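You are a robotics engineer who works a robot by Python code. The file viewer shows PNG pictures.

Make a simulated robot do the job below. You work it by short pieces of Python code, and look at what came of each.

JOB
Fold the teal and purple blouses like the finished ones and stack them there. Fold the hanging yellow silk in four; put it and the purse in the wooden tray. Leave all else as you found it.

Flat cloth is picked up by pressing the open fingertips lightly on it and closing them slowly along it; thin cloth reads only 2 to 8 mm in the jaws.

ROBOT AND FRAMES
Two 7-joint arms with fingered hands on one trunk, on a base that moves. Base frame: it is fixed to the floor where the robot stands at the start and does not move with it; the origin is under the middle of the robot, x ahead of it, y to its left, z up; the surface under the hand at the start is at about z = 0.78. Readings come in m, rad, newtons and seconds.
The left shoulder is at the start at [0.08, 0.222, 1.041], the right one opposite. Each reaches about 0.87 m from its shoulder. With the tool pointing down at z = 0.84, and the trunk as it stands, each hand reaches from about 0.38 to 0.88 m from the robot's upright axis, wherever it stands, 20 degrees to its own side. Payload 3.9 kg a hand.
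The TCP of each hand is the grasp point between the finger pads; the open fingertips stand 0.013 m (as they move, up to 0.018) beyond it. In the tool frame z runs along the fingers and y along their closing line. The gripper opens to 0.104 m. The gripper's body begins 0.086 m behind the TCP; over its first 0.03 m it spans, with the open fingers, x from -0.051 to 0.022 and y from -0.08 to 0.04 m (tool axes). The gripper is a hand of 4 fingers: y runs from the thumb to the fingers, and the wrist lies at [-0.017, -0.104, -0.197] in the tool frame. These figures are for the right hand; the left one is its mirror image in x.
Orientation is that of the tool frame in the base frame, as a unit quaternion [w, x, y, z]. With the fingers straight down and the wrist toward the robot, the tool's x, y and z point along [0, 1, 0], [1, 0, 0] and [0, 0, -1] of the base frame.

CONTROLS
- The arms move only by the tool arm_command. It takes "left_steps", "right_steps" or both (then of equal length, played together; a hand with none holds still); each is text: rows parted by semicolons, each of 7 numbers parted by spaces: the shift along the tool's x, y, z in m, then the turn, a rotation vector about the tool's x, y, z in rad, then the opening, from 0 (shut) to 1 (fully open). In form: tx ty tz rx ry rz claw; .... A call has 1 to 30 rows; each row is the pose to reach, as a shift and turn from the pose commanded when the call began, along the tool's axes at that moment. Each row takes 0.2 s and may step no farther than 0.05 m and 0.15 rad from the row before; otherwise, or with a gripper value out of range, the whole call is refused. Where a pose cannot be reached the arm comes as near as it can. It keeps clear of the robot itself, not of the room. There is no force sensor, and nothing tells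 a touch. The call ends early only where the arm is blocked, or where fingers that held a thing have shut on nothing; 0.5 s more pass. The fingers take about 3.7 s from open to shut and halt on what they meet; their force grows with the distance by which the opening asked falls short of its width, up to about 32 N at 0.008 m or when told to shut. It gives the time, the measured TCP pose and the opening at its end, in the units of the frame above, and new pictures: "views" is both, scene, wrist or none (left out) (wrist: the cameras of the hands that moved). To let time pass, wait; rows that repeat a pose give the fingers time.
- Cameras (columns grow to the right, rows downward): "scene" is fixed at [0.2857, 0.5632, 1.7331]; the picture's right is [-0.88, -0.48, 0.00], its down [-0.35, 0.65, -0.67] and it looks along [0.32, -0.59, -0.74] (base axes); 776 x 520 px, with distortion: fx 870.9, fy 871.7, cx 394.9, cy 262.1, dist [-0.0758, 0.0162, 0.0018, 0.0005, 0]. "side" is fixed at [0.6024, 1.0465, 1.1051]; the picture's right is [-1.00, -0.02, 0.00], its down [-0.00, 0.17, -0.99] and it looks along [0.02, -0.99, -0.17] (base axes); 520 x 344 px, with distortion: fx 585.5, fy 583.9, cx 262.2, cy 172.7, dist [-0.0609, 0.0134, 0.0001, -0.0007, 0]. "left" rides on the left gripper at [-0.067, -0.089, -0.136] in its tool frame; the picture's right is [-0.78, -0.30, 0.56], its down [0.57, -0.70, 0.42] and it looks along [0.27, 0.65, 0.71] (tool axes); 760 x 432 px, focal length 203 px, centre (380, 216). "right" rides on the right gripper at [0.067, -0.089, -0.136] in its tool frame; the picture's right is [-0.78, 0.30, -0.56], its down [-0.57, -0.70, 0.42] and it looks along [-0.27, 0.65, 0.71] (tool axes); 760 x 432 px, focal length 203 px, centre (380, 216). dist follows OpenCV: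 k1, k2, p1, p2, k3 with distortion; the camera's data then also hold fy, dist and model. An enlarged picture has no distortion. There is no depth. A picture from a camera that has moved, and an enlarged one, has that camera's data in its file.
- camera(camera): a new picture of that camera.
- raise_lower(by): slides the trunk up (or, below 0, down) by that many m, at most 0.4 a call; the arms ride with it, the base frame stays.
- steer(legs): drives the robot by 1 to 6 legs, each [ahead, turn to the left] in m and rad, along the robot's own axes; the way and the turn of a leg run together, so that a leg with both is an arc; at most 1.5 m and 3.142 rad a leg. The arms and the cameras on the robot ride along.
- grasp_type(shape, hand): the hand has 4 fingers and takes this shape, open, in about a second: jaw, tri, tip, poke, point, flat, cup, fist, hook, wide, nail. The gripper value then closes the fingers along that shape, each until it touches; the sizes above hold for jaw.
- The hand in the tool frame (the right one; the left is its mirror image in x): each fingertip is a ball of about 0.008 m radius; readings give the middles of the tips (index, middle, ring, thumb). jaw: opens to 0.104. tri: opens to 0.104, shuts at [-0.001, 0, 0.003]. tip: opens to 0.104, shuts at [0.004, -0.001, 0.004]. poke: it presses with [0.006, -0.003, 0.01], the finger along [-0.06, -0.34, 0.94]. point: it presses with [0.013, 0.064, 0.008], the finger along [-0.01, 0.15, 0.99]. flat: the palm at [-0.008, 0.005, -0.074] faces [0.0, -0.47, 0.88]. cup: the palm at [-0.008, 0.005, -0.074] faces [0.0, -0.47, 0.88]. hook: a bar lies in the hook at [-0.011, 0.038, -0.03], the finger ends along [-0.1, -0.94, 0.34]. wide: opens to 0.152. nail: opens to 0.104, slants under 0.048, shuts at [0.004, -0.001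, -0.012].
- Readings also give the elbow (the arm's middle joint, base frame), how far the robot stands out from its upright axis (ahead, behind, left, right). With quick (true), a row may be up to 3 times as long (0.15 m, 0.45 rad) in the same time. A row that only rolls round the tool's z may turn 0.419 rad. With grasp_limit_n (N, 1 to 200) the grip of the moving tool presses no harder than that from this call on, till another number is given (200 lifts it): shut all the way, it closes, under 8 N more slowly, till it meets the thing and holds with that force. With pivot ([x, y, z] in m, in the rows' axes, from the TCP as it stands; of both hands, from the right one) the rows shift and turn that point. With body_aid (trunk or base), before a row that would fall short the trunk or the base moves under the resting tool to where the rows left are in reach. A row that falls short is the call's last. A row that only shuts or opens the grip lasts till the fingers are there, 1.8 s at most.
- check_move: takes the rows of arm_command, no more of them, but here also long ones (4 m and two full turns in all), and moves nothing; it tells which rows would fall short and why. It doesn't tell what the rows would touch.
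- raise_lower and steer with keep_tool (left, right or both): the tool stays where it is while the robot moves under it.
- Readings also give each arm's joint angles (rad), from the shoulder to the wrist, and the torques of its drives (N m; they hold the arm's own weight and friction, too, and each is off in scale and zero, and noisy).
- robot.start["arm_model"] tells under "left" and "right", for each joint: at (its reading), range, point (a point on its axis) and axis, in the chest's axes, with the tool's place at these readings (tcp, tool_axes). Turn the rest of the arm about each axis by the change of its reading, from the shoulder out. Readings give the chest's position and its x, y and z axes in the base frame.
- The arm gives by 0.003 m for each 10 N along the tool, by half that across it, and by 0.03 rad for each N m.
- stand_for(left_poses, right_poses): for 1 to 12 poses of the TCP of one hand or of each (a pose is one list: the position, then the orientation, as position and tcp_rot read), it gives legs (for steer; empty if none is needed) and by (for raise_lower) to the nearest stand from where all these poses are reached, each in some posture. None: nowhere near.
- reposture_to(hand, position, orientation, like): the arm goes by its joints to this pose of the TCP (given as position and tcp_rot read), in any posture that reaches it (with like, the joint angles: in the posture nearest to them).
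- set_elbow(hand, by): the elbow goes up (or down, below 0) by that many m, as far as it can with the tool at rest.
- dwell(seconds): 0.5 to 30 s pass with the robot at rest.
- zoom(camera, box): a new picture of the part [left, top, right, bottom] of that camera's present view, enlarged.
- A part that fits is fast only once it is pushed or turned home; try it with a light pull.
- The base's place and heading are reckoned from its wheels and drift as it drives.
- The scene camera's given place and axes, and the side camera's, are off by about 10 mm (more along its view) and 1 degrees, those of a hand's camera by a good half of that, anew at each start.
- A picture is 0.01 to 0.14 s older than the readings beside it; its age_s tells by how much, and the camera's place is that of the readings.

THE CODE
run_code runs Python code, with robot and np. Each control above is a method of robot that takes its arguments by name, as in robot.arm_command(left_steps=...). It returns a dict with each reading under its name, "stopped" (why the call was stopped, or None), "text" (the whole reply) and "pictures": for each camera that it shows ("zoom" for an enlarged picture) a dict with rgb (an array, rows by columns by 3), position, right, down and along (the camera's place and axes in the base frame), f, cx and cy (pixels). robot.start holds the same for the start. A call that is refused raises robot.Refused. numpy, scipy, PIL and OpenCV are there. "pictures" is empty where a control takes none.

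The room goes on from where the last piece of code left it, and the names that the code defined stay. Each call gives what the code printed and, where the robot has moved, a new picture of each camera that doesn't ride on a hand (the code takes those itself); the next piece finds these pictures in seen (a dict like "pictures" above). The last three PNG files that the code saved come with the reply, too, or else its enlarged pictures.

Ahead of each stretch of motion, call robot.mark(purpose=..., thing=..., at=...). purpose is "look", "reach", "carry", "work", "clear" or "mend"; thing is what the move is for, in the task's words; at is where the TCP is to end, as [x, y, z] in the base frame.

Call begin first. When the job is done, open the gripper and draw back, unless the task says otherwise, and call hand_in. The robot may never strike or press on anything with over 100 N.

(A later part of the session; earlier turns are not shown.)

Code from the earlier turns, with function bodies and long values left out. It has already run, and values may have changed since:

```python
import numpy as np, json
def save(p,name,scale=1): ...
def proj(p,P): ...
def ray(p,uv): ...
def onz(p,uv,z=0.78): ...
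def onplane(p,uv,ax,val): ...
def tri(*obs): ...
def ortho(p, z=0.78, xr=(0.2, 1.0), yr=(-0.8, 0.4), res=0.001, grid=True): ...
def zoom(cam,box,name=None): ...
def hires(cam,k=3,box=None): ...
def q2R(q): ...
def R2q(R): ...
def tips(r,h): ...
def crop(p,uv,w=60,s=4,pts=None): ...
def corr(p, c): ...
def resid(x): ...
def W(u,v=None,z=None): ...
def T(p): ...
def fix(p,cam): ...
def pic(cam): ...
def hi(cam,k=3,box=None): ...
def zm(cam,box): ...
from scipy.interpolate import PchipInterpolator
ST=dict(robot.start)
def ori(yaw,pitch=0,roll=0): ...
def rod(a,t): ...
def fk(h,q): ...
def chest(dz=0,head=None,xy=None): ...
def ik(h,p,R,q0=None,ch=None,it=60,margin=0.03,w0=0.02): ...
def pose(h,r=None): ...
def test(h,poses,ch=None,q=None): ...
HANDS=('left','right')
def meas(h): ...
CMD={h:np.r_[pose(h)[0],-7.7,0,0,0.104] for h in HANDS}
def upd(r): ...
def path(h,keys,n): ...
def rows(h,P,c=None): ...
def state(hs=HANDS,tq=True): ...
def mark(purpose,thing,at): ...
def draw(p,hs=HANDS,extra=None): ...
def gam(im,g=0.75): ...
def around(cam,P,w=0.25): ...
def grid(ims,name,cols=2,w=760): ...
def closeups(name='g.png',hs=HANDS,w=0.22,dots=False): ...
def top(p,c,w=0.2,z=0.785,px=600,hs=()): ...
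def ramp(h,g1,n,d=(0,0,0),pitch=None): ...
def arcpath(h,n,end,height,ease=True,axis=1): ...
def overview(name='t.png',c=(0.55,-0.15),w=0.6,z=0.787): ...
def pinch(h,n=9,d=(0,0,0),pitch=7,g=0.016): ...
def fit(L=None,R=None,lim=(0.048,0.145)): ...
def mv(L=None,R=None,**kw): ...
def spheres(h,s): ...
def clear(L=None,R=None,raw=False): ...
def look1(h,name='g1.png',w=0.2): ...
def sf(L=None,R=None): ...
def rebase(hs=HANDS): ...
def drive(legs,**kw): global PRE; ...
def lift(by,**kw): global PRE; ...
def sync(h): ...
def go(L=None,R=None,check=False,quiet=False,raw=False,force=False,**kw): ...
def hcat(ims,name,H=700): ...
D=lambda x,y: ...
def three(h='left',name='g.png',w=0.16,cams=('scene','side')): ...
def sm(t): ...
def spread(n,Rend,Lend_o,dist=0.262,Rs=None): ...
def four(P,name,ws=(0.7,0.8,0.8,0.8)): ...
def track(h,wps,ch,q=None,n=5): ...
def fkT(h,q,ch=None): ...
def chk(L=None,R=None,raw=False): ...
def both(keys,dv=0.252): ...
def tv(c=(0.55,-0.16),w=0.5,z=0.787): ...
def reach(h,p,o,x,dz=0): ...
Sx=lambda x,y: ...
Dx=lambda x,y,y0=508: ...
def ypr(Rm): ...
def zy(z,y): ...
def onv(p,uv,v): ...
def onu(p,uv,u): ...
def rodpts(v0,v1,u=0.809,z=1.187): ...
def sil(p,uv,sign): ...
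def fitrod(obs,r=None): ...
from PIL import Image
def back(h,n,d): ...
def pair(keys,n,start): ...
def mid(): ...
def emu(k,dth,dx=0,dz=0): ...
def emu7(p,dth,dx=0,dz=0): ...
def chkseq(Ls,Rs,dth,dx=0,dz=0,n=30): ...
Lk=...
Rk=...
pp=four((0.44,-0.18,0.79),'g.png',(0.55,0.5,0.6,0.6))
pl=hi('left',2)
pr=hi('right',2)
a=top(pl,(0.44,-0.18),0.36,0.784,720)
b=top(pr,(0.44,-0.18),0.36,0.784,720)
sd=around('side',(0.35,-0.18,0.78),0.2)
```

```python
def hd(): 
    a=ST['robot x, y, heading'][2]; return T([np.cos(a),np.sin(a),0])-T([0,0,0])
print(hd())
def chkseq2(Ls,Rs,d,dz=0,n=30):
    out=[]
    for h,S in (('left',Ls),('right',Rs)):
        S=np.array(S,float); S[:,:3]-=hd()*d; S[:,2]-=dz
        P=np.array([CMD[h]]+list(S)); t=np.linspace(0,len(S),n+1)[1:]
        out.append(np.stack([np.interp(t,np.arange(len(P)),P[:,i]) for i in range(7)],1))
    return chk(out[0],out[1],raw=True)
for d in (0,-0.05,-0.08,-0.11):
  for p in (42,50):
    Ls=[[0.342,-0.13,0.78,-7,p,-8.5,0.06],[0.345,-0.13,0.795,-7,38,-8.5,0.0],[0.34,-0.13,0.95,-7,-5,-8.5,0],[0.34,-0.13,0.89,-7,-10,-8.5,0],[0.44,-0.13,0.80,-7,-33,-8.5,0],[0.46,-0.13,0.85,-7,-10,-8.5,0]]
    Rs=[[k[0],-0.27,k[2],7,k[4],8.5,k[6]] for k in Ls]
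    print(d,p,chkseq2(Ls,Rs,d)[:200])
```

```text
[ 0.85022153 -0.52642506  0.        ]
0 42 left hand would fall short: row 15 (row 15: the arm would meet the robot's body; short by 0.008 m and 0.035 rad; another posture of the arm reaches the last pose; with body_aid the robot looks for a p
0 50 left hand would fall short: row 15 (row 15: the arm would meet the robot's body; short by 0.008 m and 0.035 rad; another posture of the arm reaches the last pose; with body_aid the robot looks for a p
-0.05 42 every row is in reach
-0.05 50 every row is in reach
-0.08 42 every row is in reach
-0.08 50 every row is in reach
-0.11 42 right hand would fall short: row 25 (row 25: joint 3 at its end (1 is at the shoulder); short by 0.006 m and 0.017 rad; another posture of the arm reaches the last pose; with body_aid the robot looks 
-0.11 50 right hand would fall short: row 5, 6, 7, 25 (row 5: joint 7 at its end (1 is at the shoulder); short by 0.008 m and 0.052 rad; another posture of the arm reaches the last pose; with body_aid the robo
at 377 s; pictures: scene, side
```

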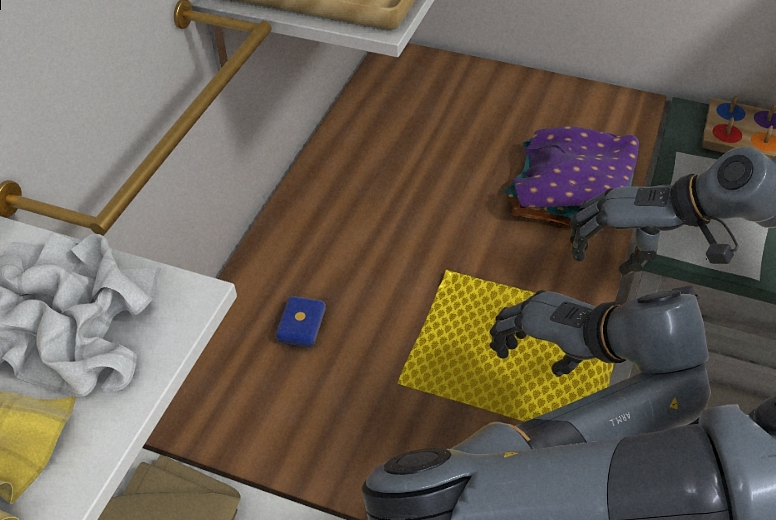

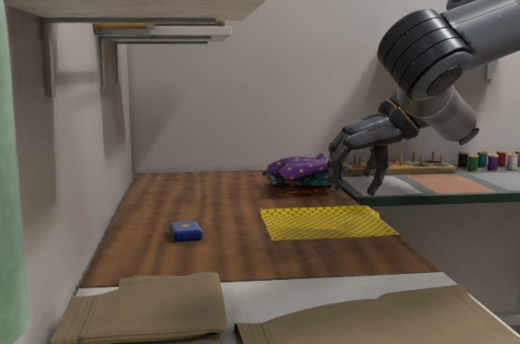

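```python
mark('reach','yellow silk',(0.338,-0.27,0.784))
drive([[-0.06,0]])
Lk=[(1.4,0.342,-0.122,0.835,-9,34,-6,0.058),(2.6,0.338,-0.13,0.783,-7,48,-8.5,0.06)]
Rk=[(1.4,0.333,-0.272,0.833,5,34,6,0.055),(2.6,0.335,-0.27,0.784,7,48,8.5,0.056)]
print(chk(Lk,Rk)[:300]); clear(Lk,Rk)
go(Lk,Rk)
sd=around('side',(0.35,-0.15,0.785),0.2); sc=around('scene',(0.35,-0.19,0.785),0.35)
pl=around('left',(0.345,-0.13,0.78),0.2); pr=around('right',(0.345,-0.27,0.78),0.2)
grid([gam(p['rgb']) for p in (sd,sc,pl,pr)],'g.png')
for h in HANDS: print(h,T(tips(ST,h)).round(4))
```

```text
None [-0.0586, 0.0247, -0.426] [-0.0614, 0.0261, 1.1889]
l pos [ 0.3762 -0.102   0.8772] ypr [-18.15035228  12.23310398  -0.02292886] gap 0.0462 err [-0.4  1.   0.3] [-0.   0.2 -0. ] tipz [0.8794 0.8796 0.8832 0.8678]
   q [ 0.9   1.07 -1.62  2.44  0.04 -1.64  2.  ] tq [11.57, 3.67, 3.44, 2.48, -1.85, -0.4, -0.05] elb [0.4  0.26 1.11]
r pos [ 0.33   -0.2754  0.871 ] ypr [-0.23164661 11.85482255 -0.28679048] gap 0.0469 err [-1.8 -0.5 -0.6] [-0.1 -0.1 -0.3] tipz [0.8735 0.8739 0.8777 0.8614]
   q [ 1.57  1.14 -2.2   2.2  -0.16 -0.64  2.  ] tq [12.95, 3.71, 4.83, 1.02, -0.78, -0.29, 0.11] elb [-0.02 -0.48  1.25]
every row is in reach
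hand-hand clearance mm [38, 37, 35, 33, 30, 26, 24, 22, 19, 16, 14, 12, 11]
l pos [ 0.34   -0.1296  0.7824] ypr [-6.79067197 47.79089078 -8.56351201] gap 0.0587 err [ 2.   0.4 -0.6] [ 0.2 -0.2 -0.1] tipz [0.8077 0.8054 0.8034 0.7522]
   q [ 0.5   0.5  -1.73  1.68 -0.79 -2.    2.27] tq [9.29, -1.06, 1.75, 3.56, -1.5, -0.85, -0.09] elb [0.3  0.19 0.95]
r pos [ 0.3347 -0.2714  0.7816] ypr [ 6.79708862 47.6702181   8.05143596] gap 0.0543 err [-0.3 -1.4 -2.4] [-0.2 -0.3 -0.4] tipz [0.806  0.8037 0.8029 0.7531]
   q [ 0.89  0.98 -1.88  1.62 -1.51 -0.9   2.93] tq [11.71, 6.58, 4.21, 2.3, 0.44, -0.9, 0.02] elb [-0.05 -0.47  1.09]
left [[ 0.3665 -0.1386  0.8077]
 [ 0.3688 -0.118   0.8054]
 [ 0.37   -0.0968  0.8034]
 [ 0.3172 -0.1322  0.7522]]
right [[ 0.36   -0.2613  0.806 ]
 [ 0.3628 -0.2823  0.8037]
 [ 0.3622 -0.3045  0.8029]
 [ 0.3128 -0.2701  0.7531]]
at 381 s; pictures: scene, side, g.png
```

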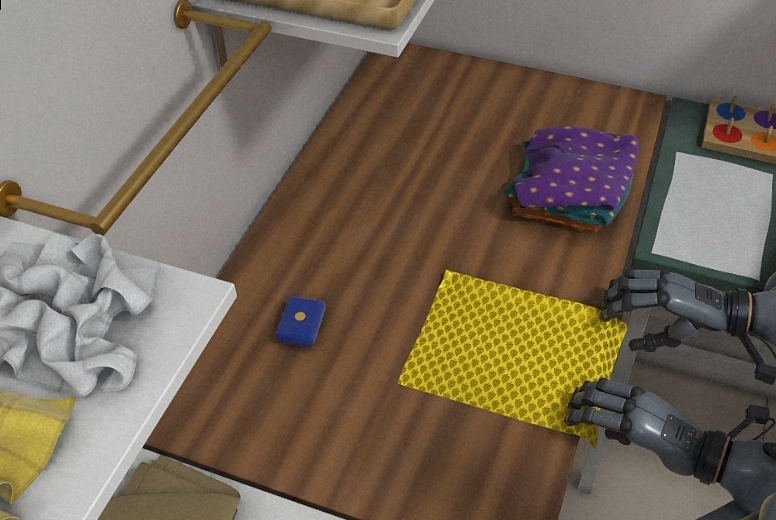

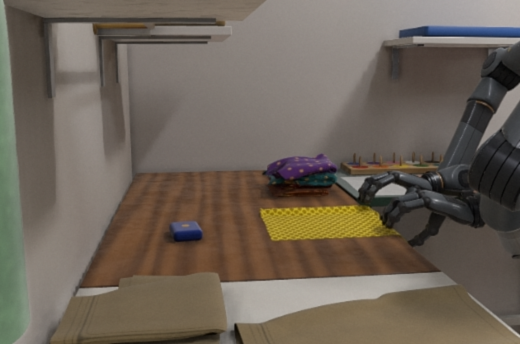

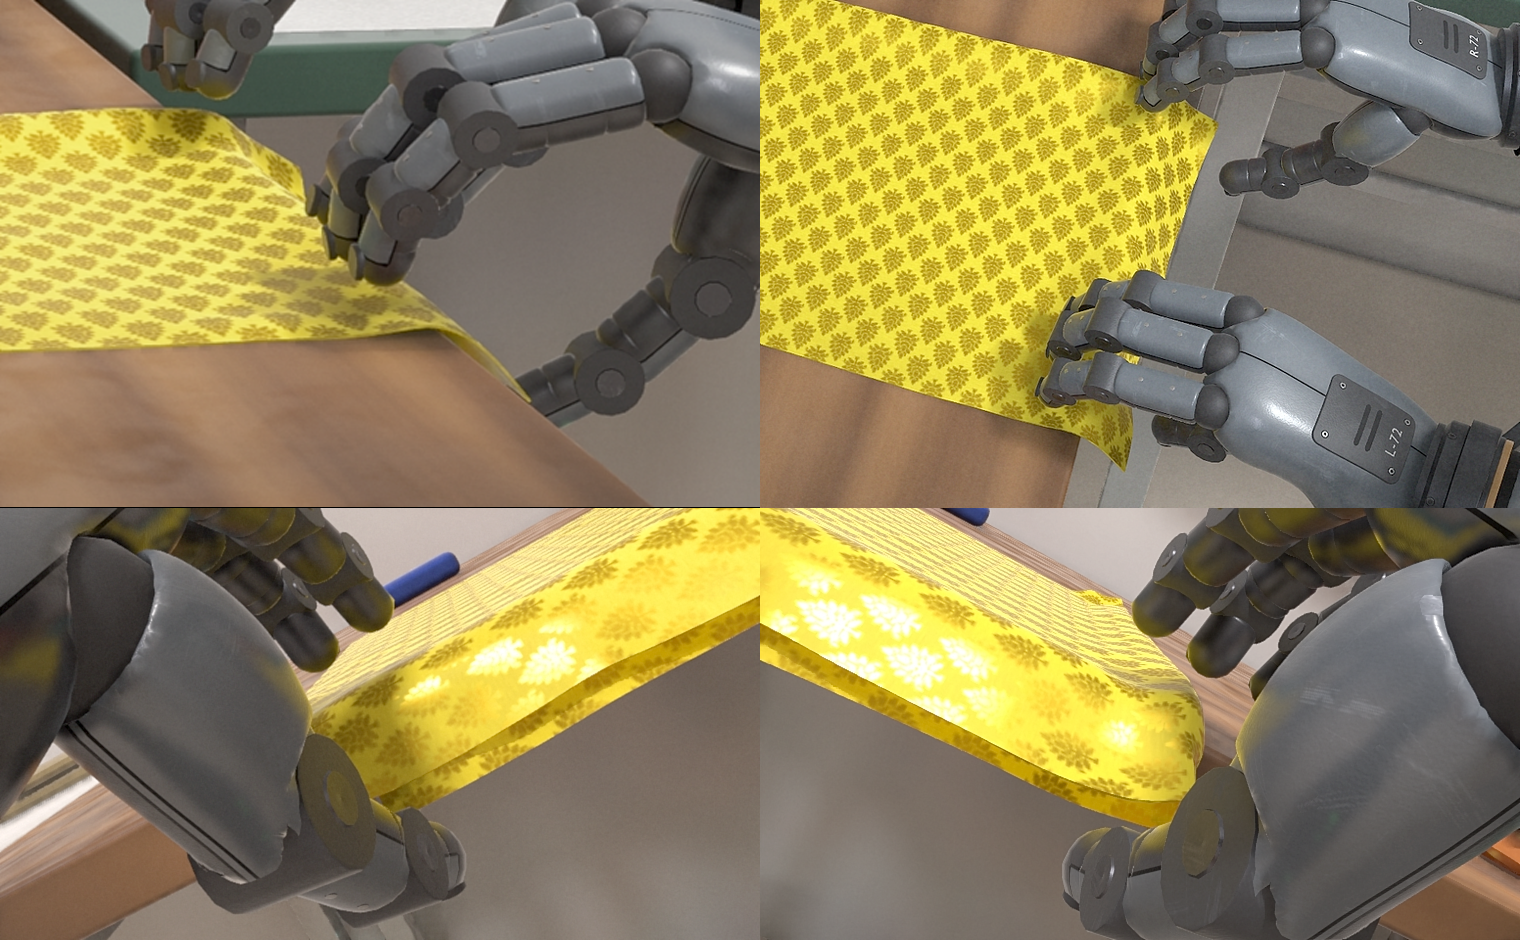

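```python
for nm,p,pts in (('L low',pl,[(420,300),(520,247),(640,178)]),('L up',pl,[(420,265),(520,208),(640,142)]),('R low',pr,[(380,315),(300,287),(150,217)]),('R up',pr,[(380,290),(300,263),(150,195)])):
    for u in (0.33,0.34):
        print(nm,u,[onu(p,uv,u) for uv in pts])
# table's front face, upper and lower edge, in the left picture
print([onz(pl,uv,0.782).round(4) for uv in ((20,345),(130,283))],[onu(pl,uv,0.354) for uv in ((60,430),(180,362))])
print([onz(pr,uv,0.782).round(4) for uv in ((452,262),(485,280))])
z1=around('side',(0.34,-0.1,0.77),0.08); z2=around('right',(0.34,-0.11,0.77),0.12); z3=around('left',(0.335,-0.275,0.775),0.12); z4=around('scene',(0.34,-0.11,0.77),0.12)
grid([gam(p['rgb']) for p in (z1,z4,z2,z3)],'g.png')
```

```text
L low 0.33 [array([ 0.33  , -0.1318,  0.7609]), array([ 0.33  , -0.1593,  0.7619]), array([ 0.33  , -0.191 ,  0.7642])]
L low 0.34 [array([ 0.34  , -0.1295,  0.7576]), array([ 0.34  , -0.1587,  0.7586]), array([ 0.34  , -0.1924,  0.7611])]
L up 0.33 [array([ 0.33  , -0.136 ,  0.7686]), array([ 0.33  , -0.1636,  0.7703]), array([ 0.33  , -0.1948,  0.7717])]
L up 0.34 [array([ 0.34  , -0.1339,  0.7658]), array([ 0.34  , -0.1633,  0.7676]), array([ 0.34  , -0.1963,  0.769 ])]
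R low 0.33 [array([ 0.33  , -0.2778,  0.7616]), array([ 0.33  , -0.257 ,  0.7594]), array([ 0.33  , -0.2182,  0.7593])]
R low 0.34 [array([ 0.34 , -0.281,  0.758]), array([ 0.34  , -0.2588,  0.7556]), array([ 0.34  , -0.2173,  0.7555])]
R up 0.33 [array([ 0.33  , -0.2747,  0.7672]), array([ 0.33  , -0.2542,  0.7647]), array([ 0.33  , -0.2159,  0.764 ])]
R up 0.34 [array([ 0.34  , -0.2777,  0.7639]), array([ 0.34  , -0.2558,  0.7613]), array([ 0.34  , -0.2149,  0.7605])]
[array([0.4577, 0.0758, 0.782 ]), array([0.4743, 0.0221, 0.782 ])] [array([ 0.354 , -0.0088,  0.7651]), array([ 0.354 , -0.0541,  0.7674])]
[array([ 0.3268, -0.2861,  0.782 ]), array([ 0.3252, -0.2949,  0.782 ])]
at 381 s; pictures: g.png
```

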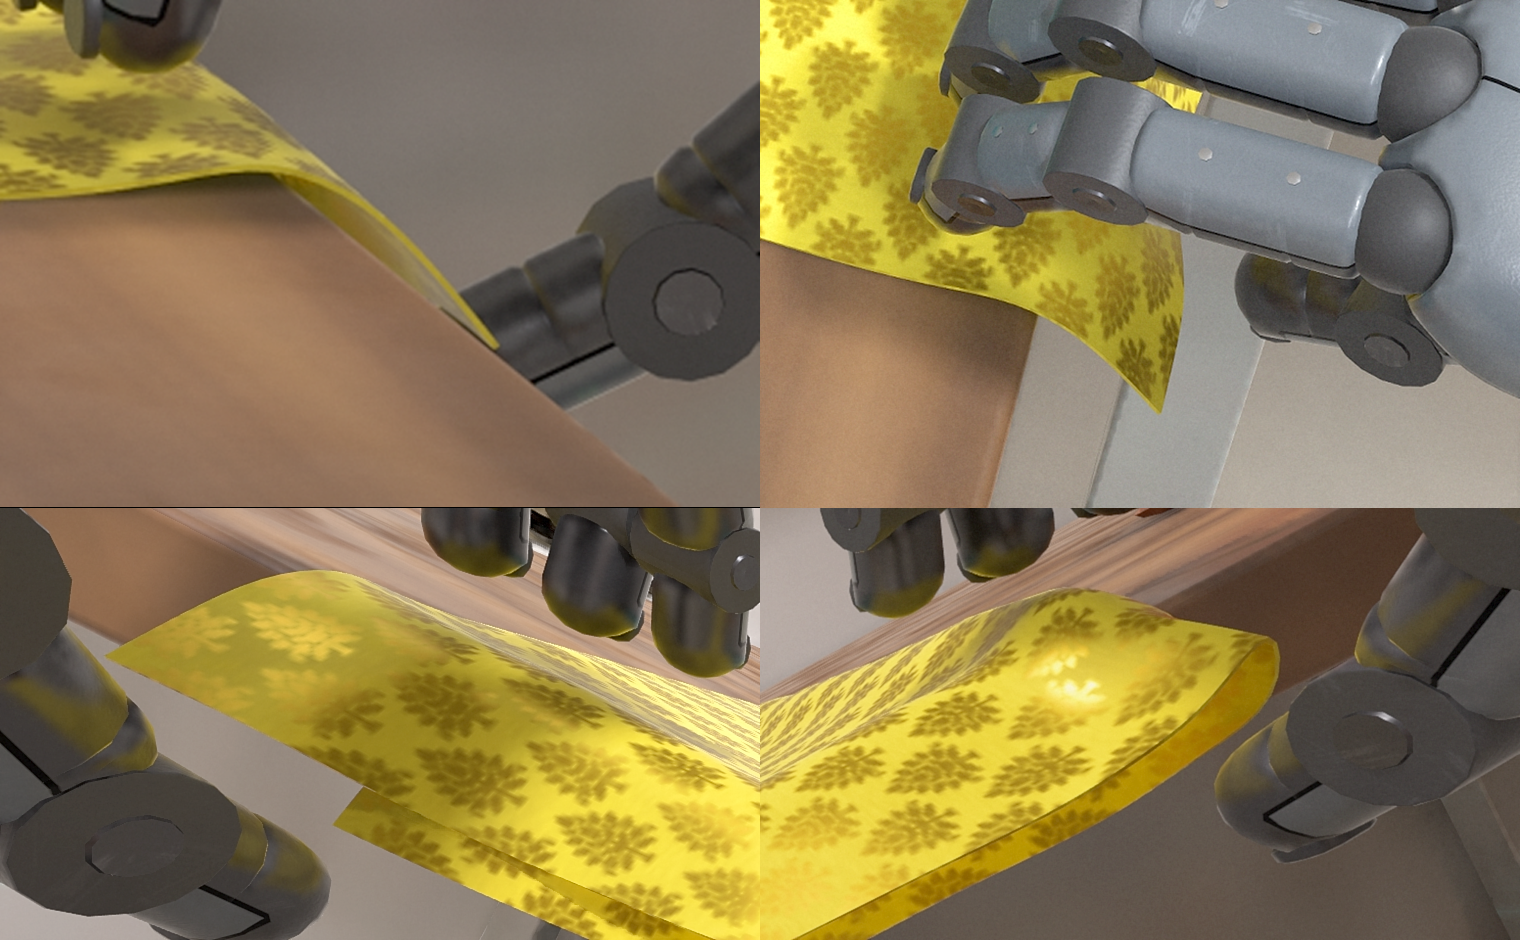

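```python
for u in (0.32,0.33,0.34):
    print(u,'low corner',onu(z2,(335,317),u),'top corner',onu(z2,(105,150),u),'L thumb',onu(z2,(283,388),u))
print('top corner tri',tri((z2,(105,150)),(z4,(402,412))),tri((z1,(497,348)),(z4,(402,412))))
print('L thumb tri',tri((z2,(283,388)),(z4,(520,295))))
print('scene table edge',onz(z4,(270,320),0.782),onz(z4,(245,490),0.782))
print('crease tip',onu(z3,(515,140),0.327),'R thumb',onu(z3,(505,290),0.3128))
```

```text
0.32 low corner [ 0.32   -0.1254  0.7603] top corner [ 0.32   -0.0924  0.7677] L thumb [ 0.32   -0.1234  0.748 ]
0.33 low corner [ 0.33   -0.1177  0.7563] top corner [ 0.33   -0.0824  0.7642] L thumb [ 0.33   -0.1156  0.7431]
0.34 low corner [ 0.34   -0.11    0.7522] top corner [ 0.34   -0.0723  0.7607] L thumb [ 0.34   -0.1078  0.7381]
top corner tri (array([ 0.3311, -0.0849,  0.7655]), array([0.0027, 0.0027])) (array([ 0.3206, -0.0882,  0.75  ]), array([0.0142, 0.0142]))
L thumb tri (array([ 0.3189, -0.1247,  0.7488]), array([0.0004, 0.0004]))
scene table edge [ 0.35595638 -0.08575304  0.782     ] [ 0.35315318 -0.05530449  0.782     ]
crease tip [ 0.327  -0.2902  0.7787] R thumb [ 0.3128 -0.2705  0.764 ]
at 381 s; pictures: none, as the robot has not moved
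```

```python
def scoop(h,keys,v,endpitch=44):
    """keys: (row, thumb u, thumb z, finger z)"""
    c=CMD[h].copy(); R0=ori(*c[3:6]); th=c[:3]+R0@[0,-(c[6]/2+0.008),0.002]; fi=c[:3]+R0@[0,(c[6]/2+0.008),0.004]
    K=np.array([(0,th[0],th[2],fi[2])]+list(keys),float); n=int(K[-1,0]); S=PchipInterpolator(K[:,0],K[:,1:])(np.arange(1,n+1)); out=[]
    for i,(ut,zt,zf) in enumerate(S):
        p=c[4]+(endpitch-c[4])*max(0,(i+1-n/3))/(n*2/3); R=ori(c[3],p,c[5])
        g=max(0,(zf-zt-0.002*R[2,2])/R[2,1]-0.016); o=R@[0,-(g/2+0.008),0.002]
        out.append([ut-o[0],c[1]+(v-c[1])*min(1,(i+1)/4),zt-o[2],c[3],p,c[5],g])
    e=list(out[-1]); e[6]=0
    return out+[e]*2
kr=[(3,0.322,0.7465,0.806),(6,0.340,0.7455,0.806),(9,0.3395,0.757,0.804),(12,0.337,0.770,0.802),(15,0.337,0.781,0.801),(17,0.3375,0.7875,0.799)]
kl=[(a,b-0.0005,c-0.001+0.004*a/17,d+0.002) for a,b,c,d in kr]
L=scoop('left',kl,-0.1345); R=scoop('right',kr,-0.2705)
print(np.round(R,4)[:,[0,2,4,6]]); print(chk(L,R,raw=True)); clear(L,R,raw=True)
```

```text
[[3.39200e-01 7.81300e-01 4.80000e+01 6.09000e-02]
 [3.43900e-01 7.79200e-01 4.80000e+01 6.47000e-02]
 [3.48600e-01 7.78200e-01 4.80000e+01 6.68000e-02]
 [3.55400e-01 7.78000e-01 4.80000e+01 6.75000e-02]
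 [3.63300e-01 7.77800e-01 4.80000e+01 6.79000e-02]
 [3.67200e-01 7.77700e-01 4.78824e+01 6.83000e-02]
 [3.66300e-01 7.78600e-01 4.75294e+01 6.54000e-02]
 [3.63900e-01 7.80500e-01 4.71765e+01 5.84000e-02]
 [3.61300e-01 7.82500e-01 4.68235e+01 5.10000e-02]
 [3.58400e-01 7.84300e-01 4.64706e+01 4.45000e-02]
 [3.54900e-01 7.86200e-01 4.61176e+01 3.75000e-02]
 [3.52200e-01 7.88100e-01 4.57647e+01 3.11000e-02]
 [3.50300e-01 7.89800e-01 4.54118e+01 2.54000e-02]
 [3.48500e-01 7.91500e-01 4.50588e+01 2.01000e-02]
 [3.46700e-01 7.93100e-01 4.47059e+01 1.48000e-02]
 [3.44800e-01 7.94400e-01 4.43529e+01 9.00000e-03]
 [3.43000e-01 7.95400e-01 4.40000e+01 2.80000e-03]
 [3.43000e-01 7.95400e-01 4.40000e+01 0.00000e+00]
 [3.43000e-01 7.95400e-01 4.40000e+01 0.00000e+00]]
every row is in reach
hand-hand clearance mm [10, 9, 8, 7, 7, 7, 7, 8, 8, 8, 8, 9, 9, 9, 9, 9, 10, 10, 10]
at 381 s; pictures: scene, side
```

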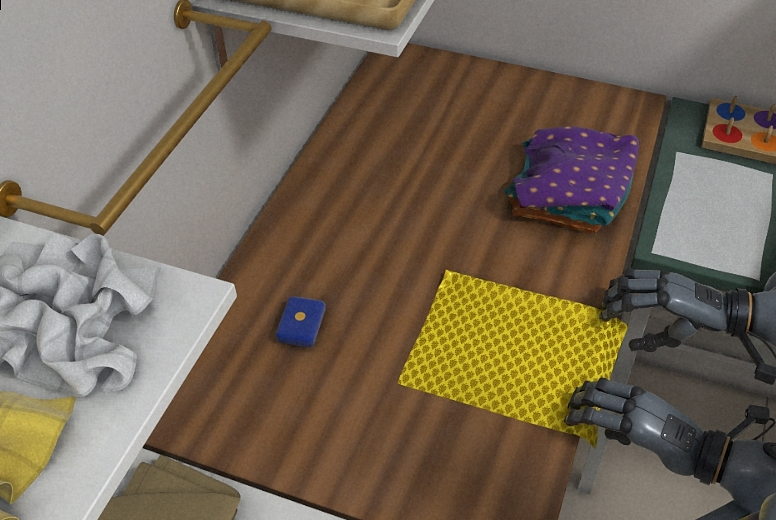

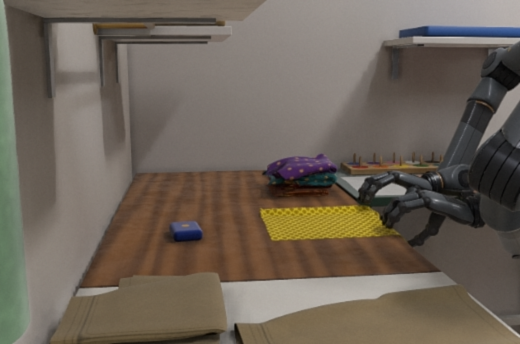

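```python
kr=[(3,0.322,0.7465,0.806),(6,0.340,0.7455,0.806),(10,0.3395,0.757,0.804),(14,0.3375,0.770,0.802),(17,0.3375,0.781,0.8005),(19,0.338,0.7868,0.798)]
kl=[(a,b-0.0005,c-0.001+0.004*a/19,d+0.002) for a,b,c,d in kr]
L=scoop('left',kl,-0.1345); R=scoop('right',kr,-0.2705)
mark('reach','yellow silk',R[-1][:3])
go(L,R,raw=True,grasp_limit_n=20)
sd=around('side',(0.35,-0.15,0.79),0.16); sc=around('scene',(0.37,-0.19,0.785),0.35)
pl=around('left',pose('left')[0],0.14); pr=around('right',pose('right')[0],0.14)
grid([gam(p['rgb']) for p in (sd,sc,pl,pr)],'g.png')
grid([gam(around(c,pose(h)[0],0.1)['rgb']) for c,h in (('scene','left'),('scene','right'),('right','left'),('left','right'))],'g1.png')
for h in HANDS:
    t=T(tips(ST,h)); p,Rr=pose(h); print(h,((t-p)@Rr).round(4))
```

```text
l pos [ 0.3442 -0.1348  0.797 ] ypr [-7.24028979 44.11146508 -8.58595061] gap 0.0 err [ 1.9 -0.3 -0. ] [-0.2  0.1 -0.1] tipz [0.7979 0.7949 0.7921 0.7876]
   q [ 0.24  0.5  -1.42  1.74 -1.03 -1.76  2.06] tq [5.27, -0.93, 0.2, 4.21, -0.73, -0.14, -0.09] elb [0.25 0.24 0.93]
r pos [ 0.3438 -0.2719  0.7924] ypr [ 6.73151894 43.86462475  8.17840172] gap 0.0061 err [ 0.4 -1.4 -2.1] [-0.3 -0.1 -0.3] tipz [0.798  0.7948 0.7919 0.7922]
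   q [ 0.93  1.01 -1.86  1.67 -1.45 -0.8   2.89] tq [12.41, 5.55, 4.45, 2.14, 0.39, -0.83, 0.08] elb [-0.05 -0.47  1.1 ]
left [[-0.0077  0.003   0.0033]
 [ 0.0109  0.0041  0.0047]
 [ 0.0292 -0.0015 -0.0007]
 [ 0.0022 -0.0093  0.0037]]
right [[ 0.0079  0.0106  0.0039]
 [-0.0106  0.0096  0.0038]
 [-0.0306  0.0061  0.0005]
 [ 0.0008 -0.0018 -0.0013]]
at 387 s; pictures: scene, side, g.png, g1.png
```

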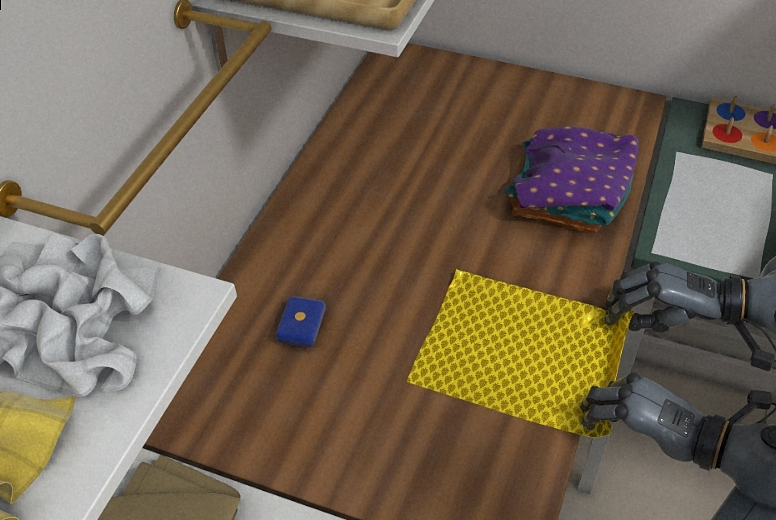

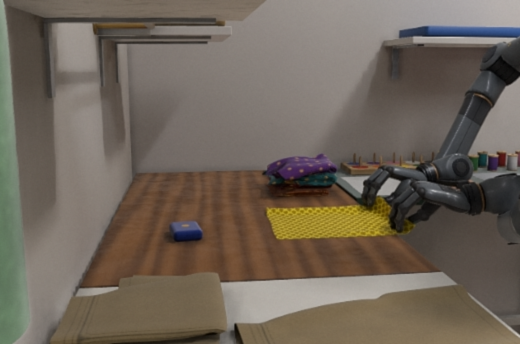

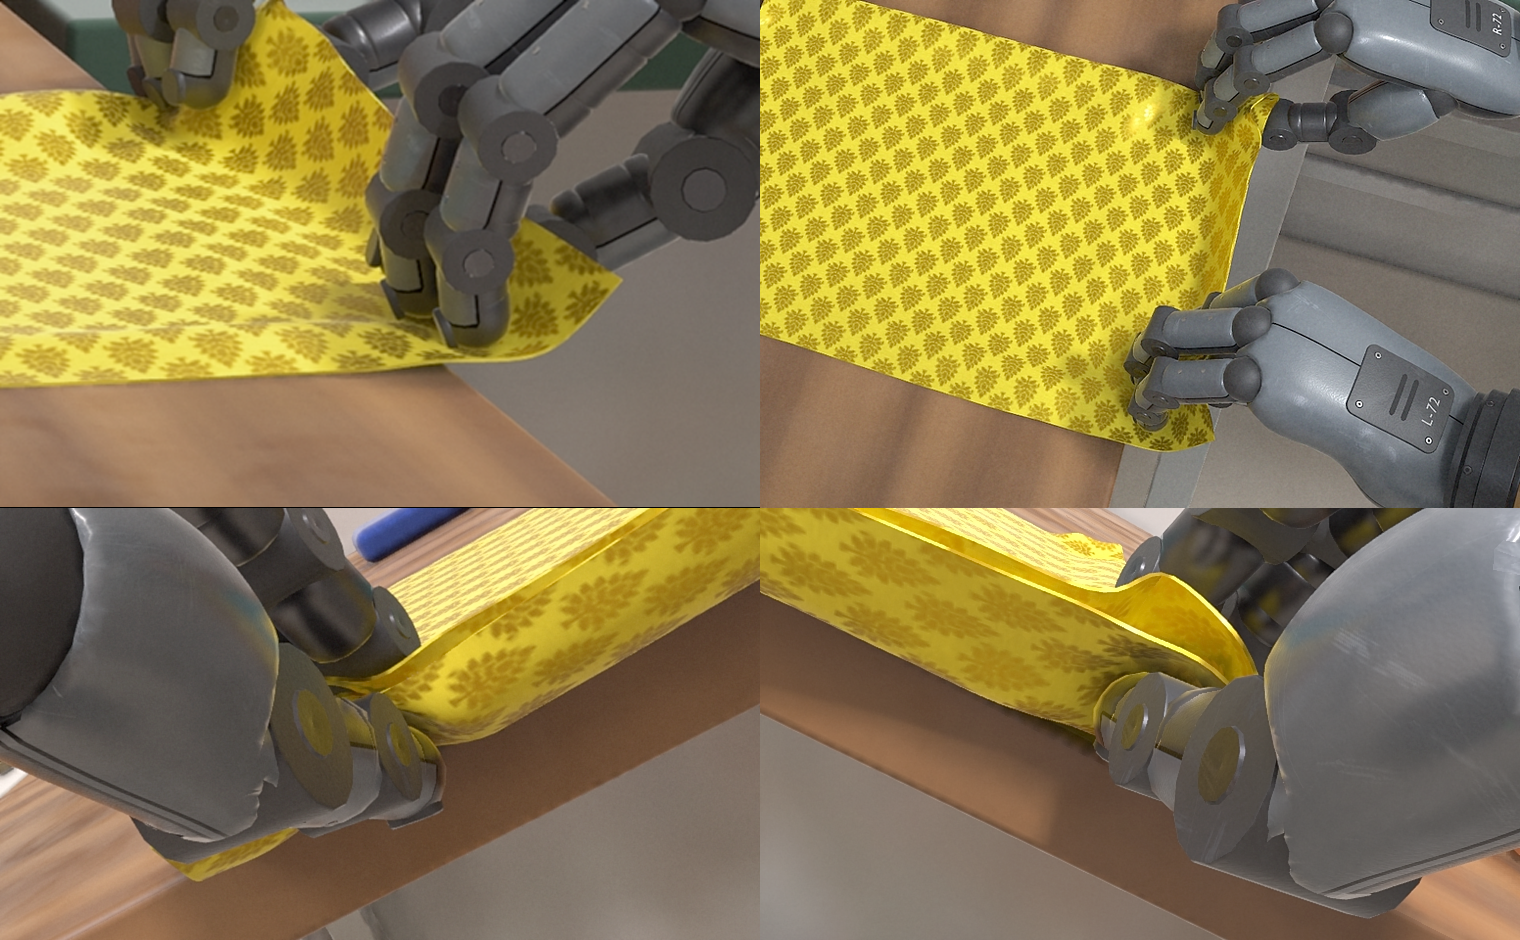

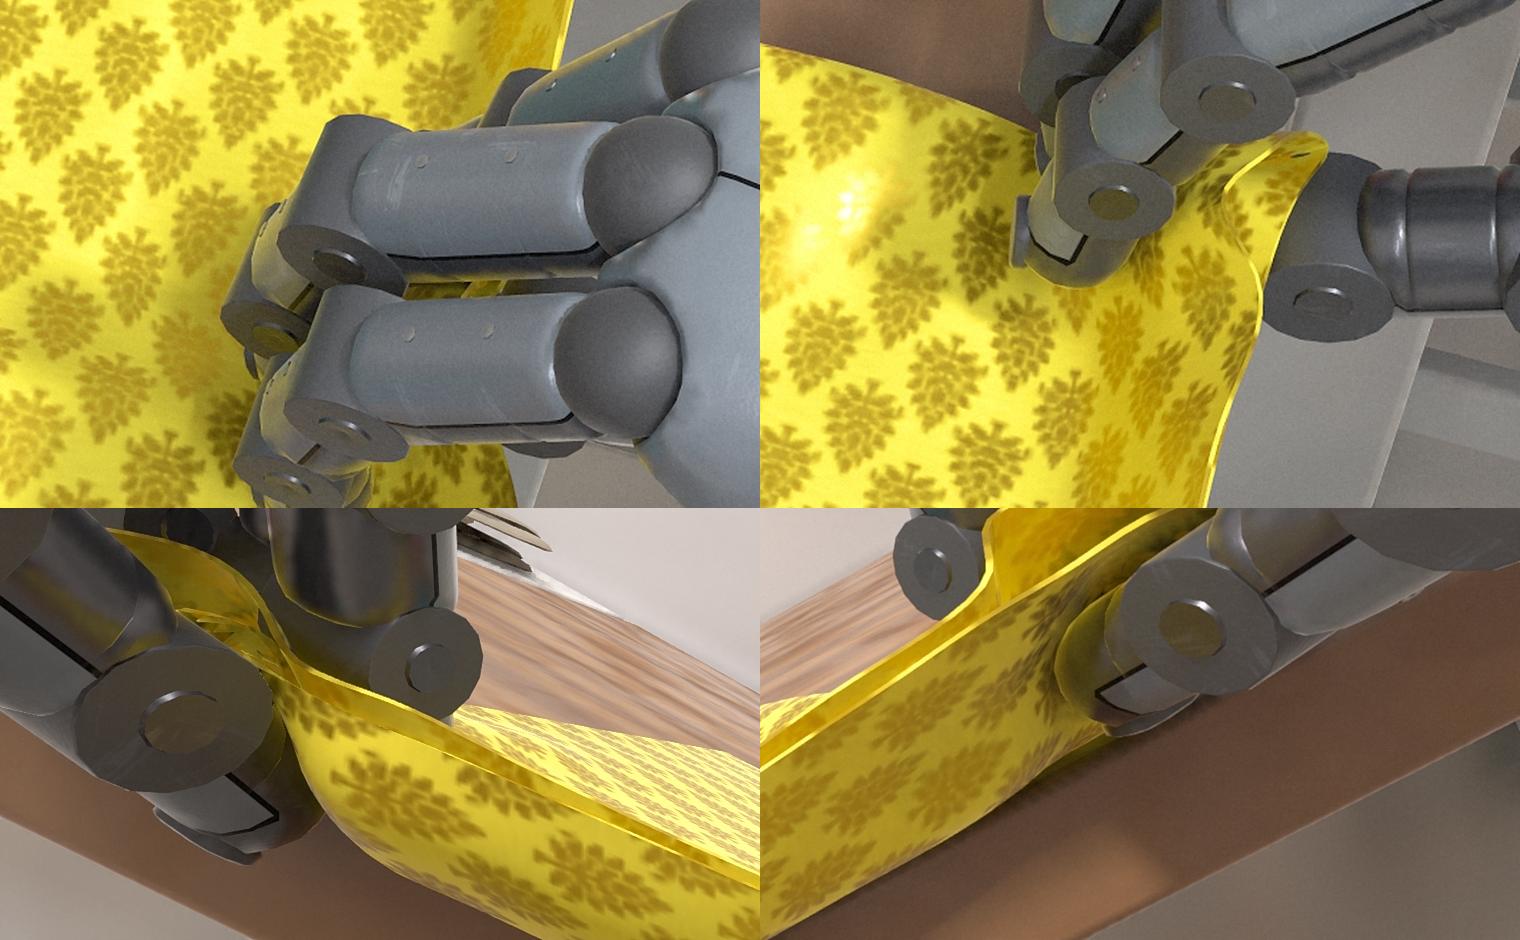

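```python
Lk=[(1.4,0.336,-0.134,0.865,-7,22,-8.5,0),(2.8,0.333,-0.134,0.94,-7,-2,-9,0)]
Rk=[(1.4,0.337,-0.2715,0.862,7,22,8.5,0),(2.8,0.334,-0.2715,0.937,7,-2,9,0)]
print(chk(Lk,Rk)[:300]); clear(Lk,Rk)
mark('work','yellow silk',Rk[-1][1:4])
go(Lk,Rk)
pp=four((0.39,-0.19,0.85),'g.png',(0.45,0.4,0.5,0.5))
```

```text
every row is in reach
hand-hand clearance mm [10, 12, 14, 17, 19, 21, 22, 23, 24, 25, 25, 26, 26, 26]
l pos [ 0.3345 -0.1344  0.939 ] ypr [-6.7325414  -2.02426778 -8.74322751] gap 0.0 err [ 1.5 -0.4 -1. ] [ 0.3 -0.   0.3] tipz [0.9363 0.9326 0.9344 0.9353]
   q [ 0.28  0.4  -0.87  2.4  -0.13 -2.01  1.41] tq [9.69, -0.39, 1.07, 4.37, -1.51, 0.39, -0.12] elb [0.26 0.2  0.93]
r pos [ 0.3345 -0.2728  0.9346] ypr [ 6.47603669 -2.25491337  8.86770678] gap 0.0059 err [ 0.5 -1.3 -2.4] [-0.5 -0.3 -0.1] tipz [0.9316 0.9304 0.9292 0.9356]
   q [ 2.15  1.01 -2.56  2.09 -0.01 -0.04  2.26] tq [14.86, 0.96, 4.15, -1.65, 0.45, -0.14, 0.1] elb [ 0.01 -0.42  1.37]
at 391 s; pictures: scene, side, g.png
```

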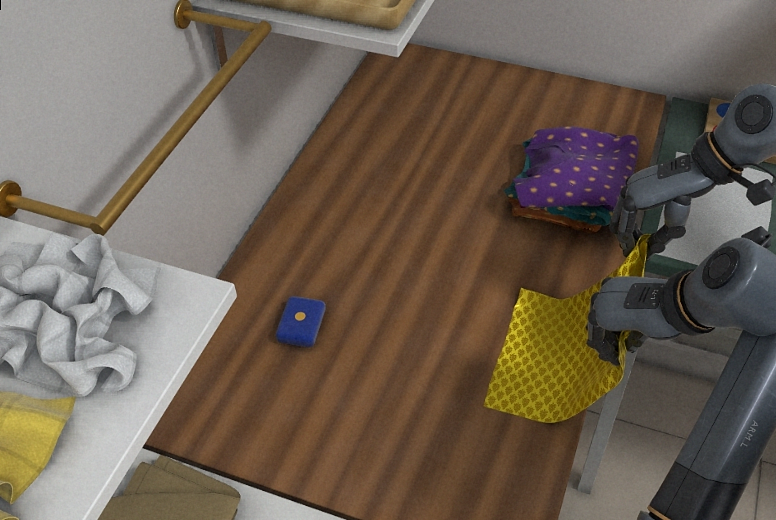

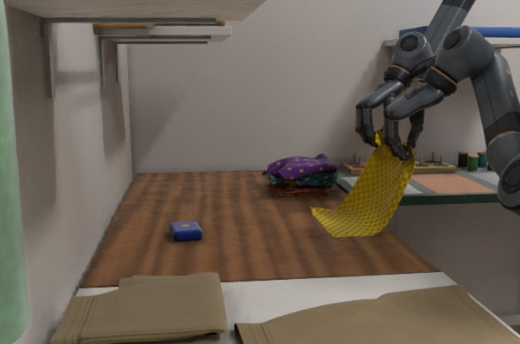

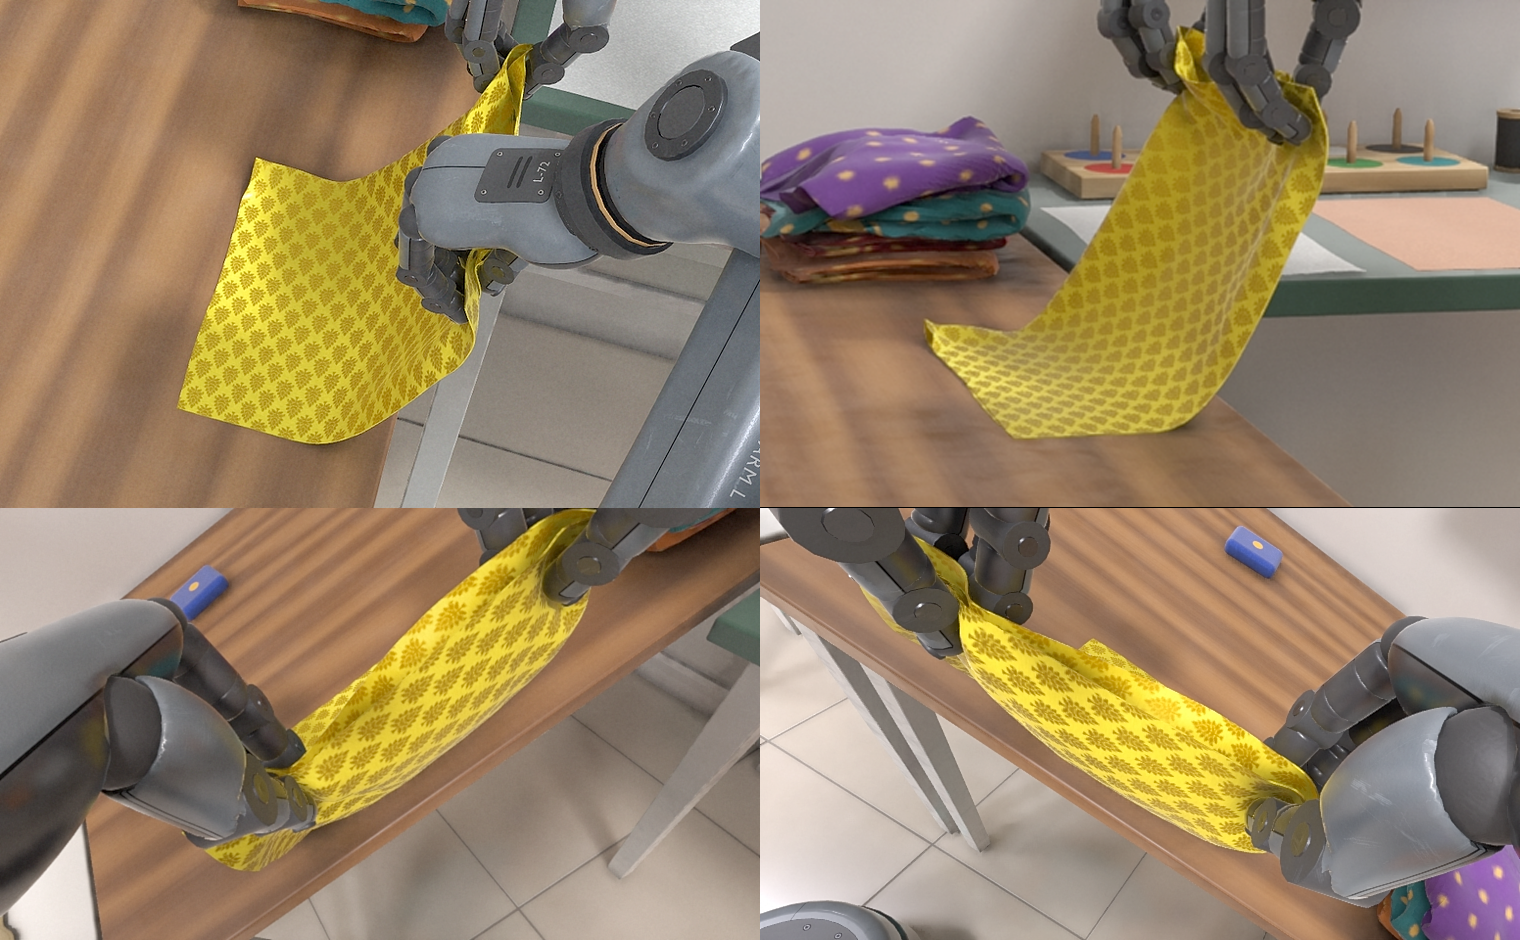

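```python
print('far L',onz(pp[0],(178,406),0.785).round(4),onz(pp[3],(330,131),0.785).round(4),'far R',onz(pp[0],(256,158),0.80).round(4),'far mid',onz(pp[0],(238,210),0.786).round(4))
print('edge',onz(pp[0],(390,430),0.782).round(4),onz(pp[0],(376,505),0.782).round(4))
print('edge L cam',onz(pp[2],(330,372),0.782).round(4),onz(pp[2],(700,105),0.782).round(4),'R cam',onz(pp[3],(100,155),0.782).round(4),onz(pp[3],(500,385),0.782).round(4))
```

```text
far L [ 0.4836 -0.0936  0.785 ] [ 0.4735 -0.0886  0.785 ] far R [ 0.4883 -0.2846  0.8   ] far mid [ 0.4897 -0.2498  0.786 ]
edge [ 0.3619 -0.1218  0.782 ] [ 0.3586 -0.0697  0.782 ]
edge L cam [ 0.3494 -0.096   0.782 ] [ 0.3561 -0.4142  0.782 ] R cam [ 0.3443 -0.0067  0.782 ] [ 0.3675 -0.3331  0.782 ]
at 391 s; pictures: none, as the robot has not moved
```

```python
Lk=[(0.8,0.323,-0.134,0.951,-7,-6,-9,0),(1.8,0.332,-0.134,0.908,-6,-14,-9,0),(2.6,0.378,-0.134,0.888,-5,-22,-9,0),(3.4,0.417,-0.134,0.848,-4,-29,-9,0),(4.4,0.433,-0.134,0.811,-3,-33,-9,0)]
Rk=[(k[0],k[1]+0.001,-0.2715,k[3]-0.003,-k[4],k[5],9,0) for k in Lk]
print(chk(Lk,Rk)[:300]); clear(Lk,Rk)
for h,k in (('left',Lk),('right',Rk)):
    S,rr=spheres(h,np.array(k[-1][1:])); print(h,'lowest',(S[:,2]-rr).min().round(4))
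mark('work','yellow silk',Rk[-1][1:4])
go(Lk,Rk)
pp=four((0.40,-0.19,0.8),'g.png',(0.36,0.3,0.4,0.4))
```

```text
every row is in reach
hand-hand clearance mm [26, 26, 25, 25, 25, 24, 23, 22, 21, 20, 19, 18, 17, 16, 15, 14, 14, 13, 13, 13, 12, 12]
left lowest 0.7925
right lowest 0.7895
l pos [ 0.4349 -0.1339  0.8101] ypr [ -3.18586553 -33.08031104  -8.90569678] gap 0.0 err [ 1.9  0.1 -0.9] [-0.2 -0.1  0.1] tipz [0.8047 0.8023 0.806  0.8113]
   q [ 0.26  0.22 -0.36  1.82  0.35 -1.8   1.03] tq [13.19, -0.17, 0.34, 5.18, -1.1, 0.3, -0.13] elb [0.24 0.17 0.92]
r pos [ 0.4348 -0.2737  0.805 ] ypr [  2.80490437 -33.05584207   8.64019603] gap 0.0051 err [ 0.8 -2.2 -3. ] [-0.2 -0.1 -0.4] tipz [0.7972 0.7956 0.7983 0.8064]
   q [ 1.6   0.37 -1.94  1.13  2.1  -0.89  0.25] tq [19.83, 6.41, 4.19, -1.87, -0.87, 0.3, -0.02] elb [ 0.16 -0.35  1.2 ]
at 395 s; pictures: scene, side, g.png
```

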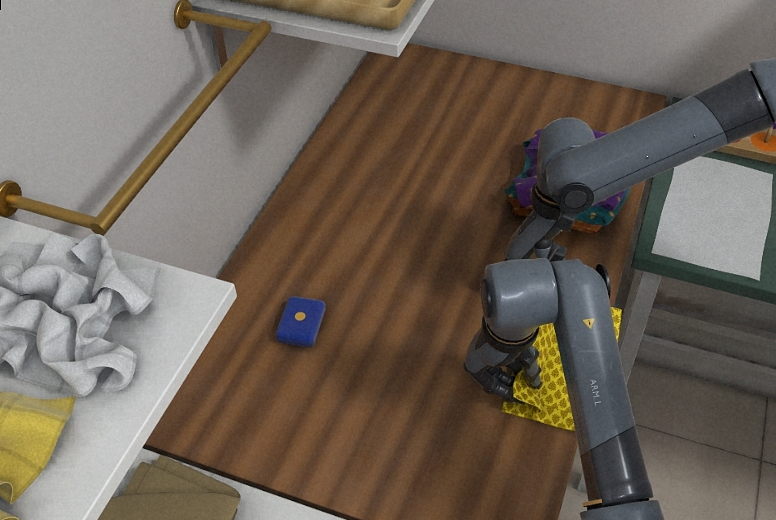

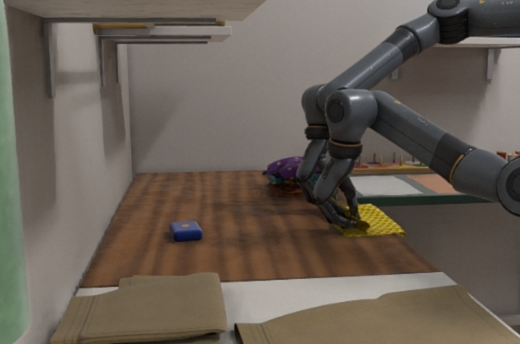

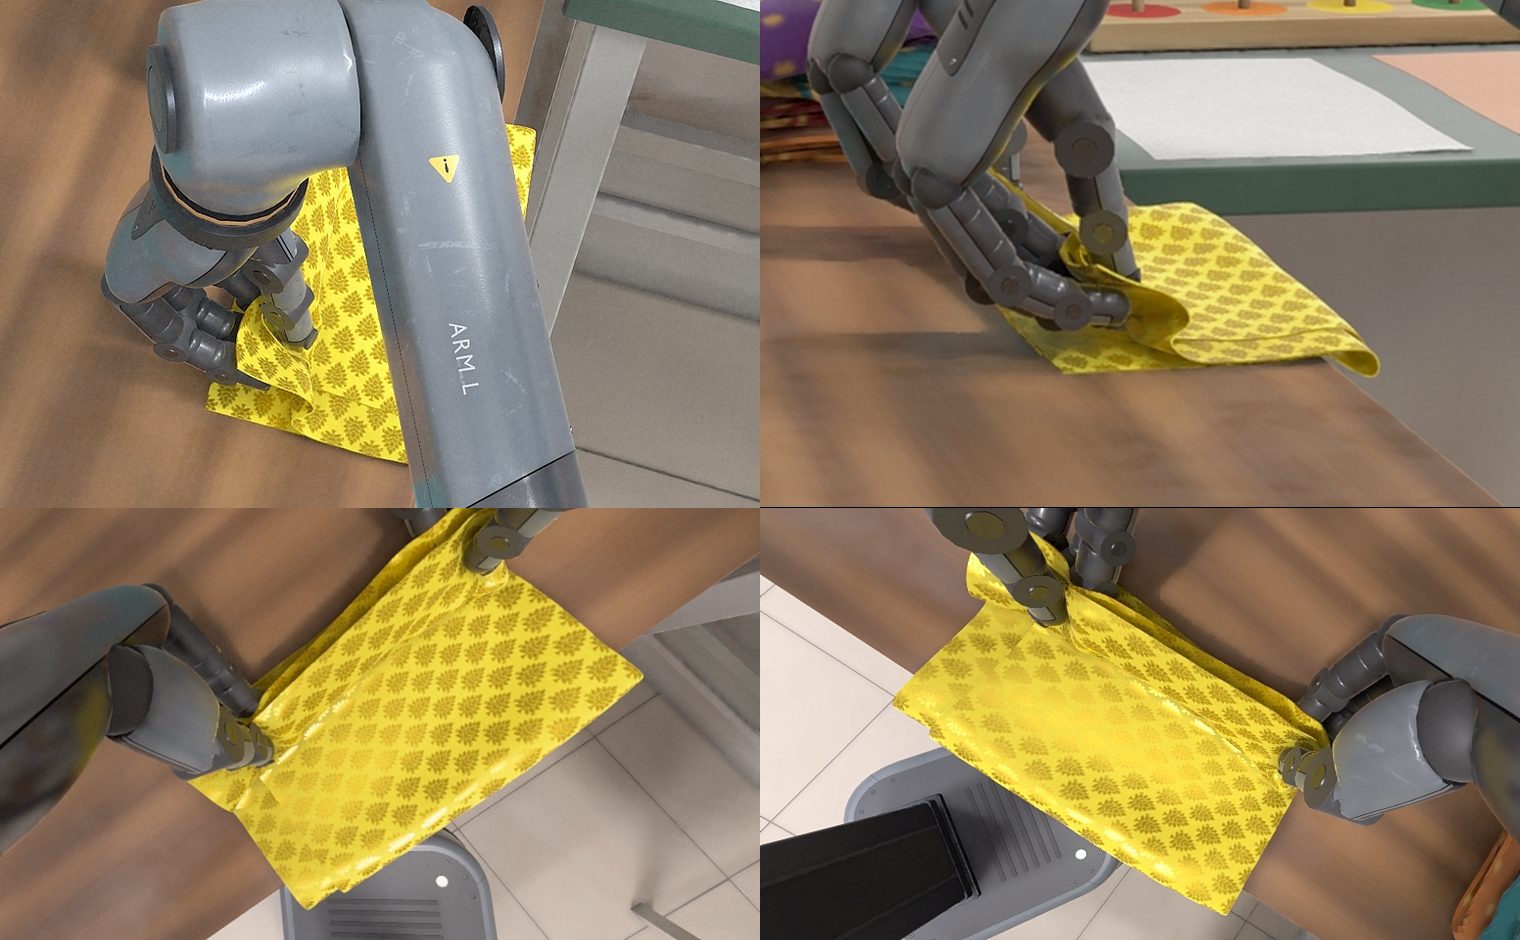

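```python
print('far L',onz(pp[0],(206,407),0.785).round(4),'fold R scene',onz(pp[0],(536,128),0.787).round(4))
print('fold L',tri((pp[2],(306,400)),(pp[3],(133,195))),'fold R',tri((pp[2],(644,167)),(pp[3],(467,406))))
for nm,p,uvs in (('L',pp[2],((306,400),(644,167),(280,378),(625,143),(190,272))),('R',pp[3],((133,195),(467,406),(160,163),(490,375)))):
    print(nm,[onz(p,uv,0.784).round(4) for uv in uvs])
```

```text
far L [ 0.4591 -0.0921  0.785 ] fold R scene [ 0.3486 -0.3045  0.787 ]
fold L (array([ 0.3427, -0.0951,  0.7898]), array([0.0001, 0.0001])) fold R (array([ 0.3546, -0.2891,  0.8119]), array([0.0012, 0.0012]))
L [array([ 0.3399, -0.0929,  0.784 ]), array([ 0.341 , -0.3089,  0.784 ]), array([ 0.3577, -0.0876,  0.784 ]), array([ 0.3554, -0.3106,  0.784 ]), array([ 0.439 , -0.0788,  0.784 ])]
R [array([ 0.3397, -0.0904,  0.784 ]), array([ 0.3414, -0.299 ,  0.784 ]), array([ 0.3594, -0.0886,  0.784 ]), array([ 0.3627, -0.2999,  0.784 ])]
at 395 s; pictures: none, as the robot has not moved
```

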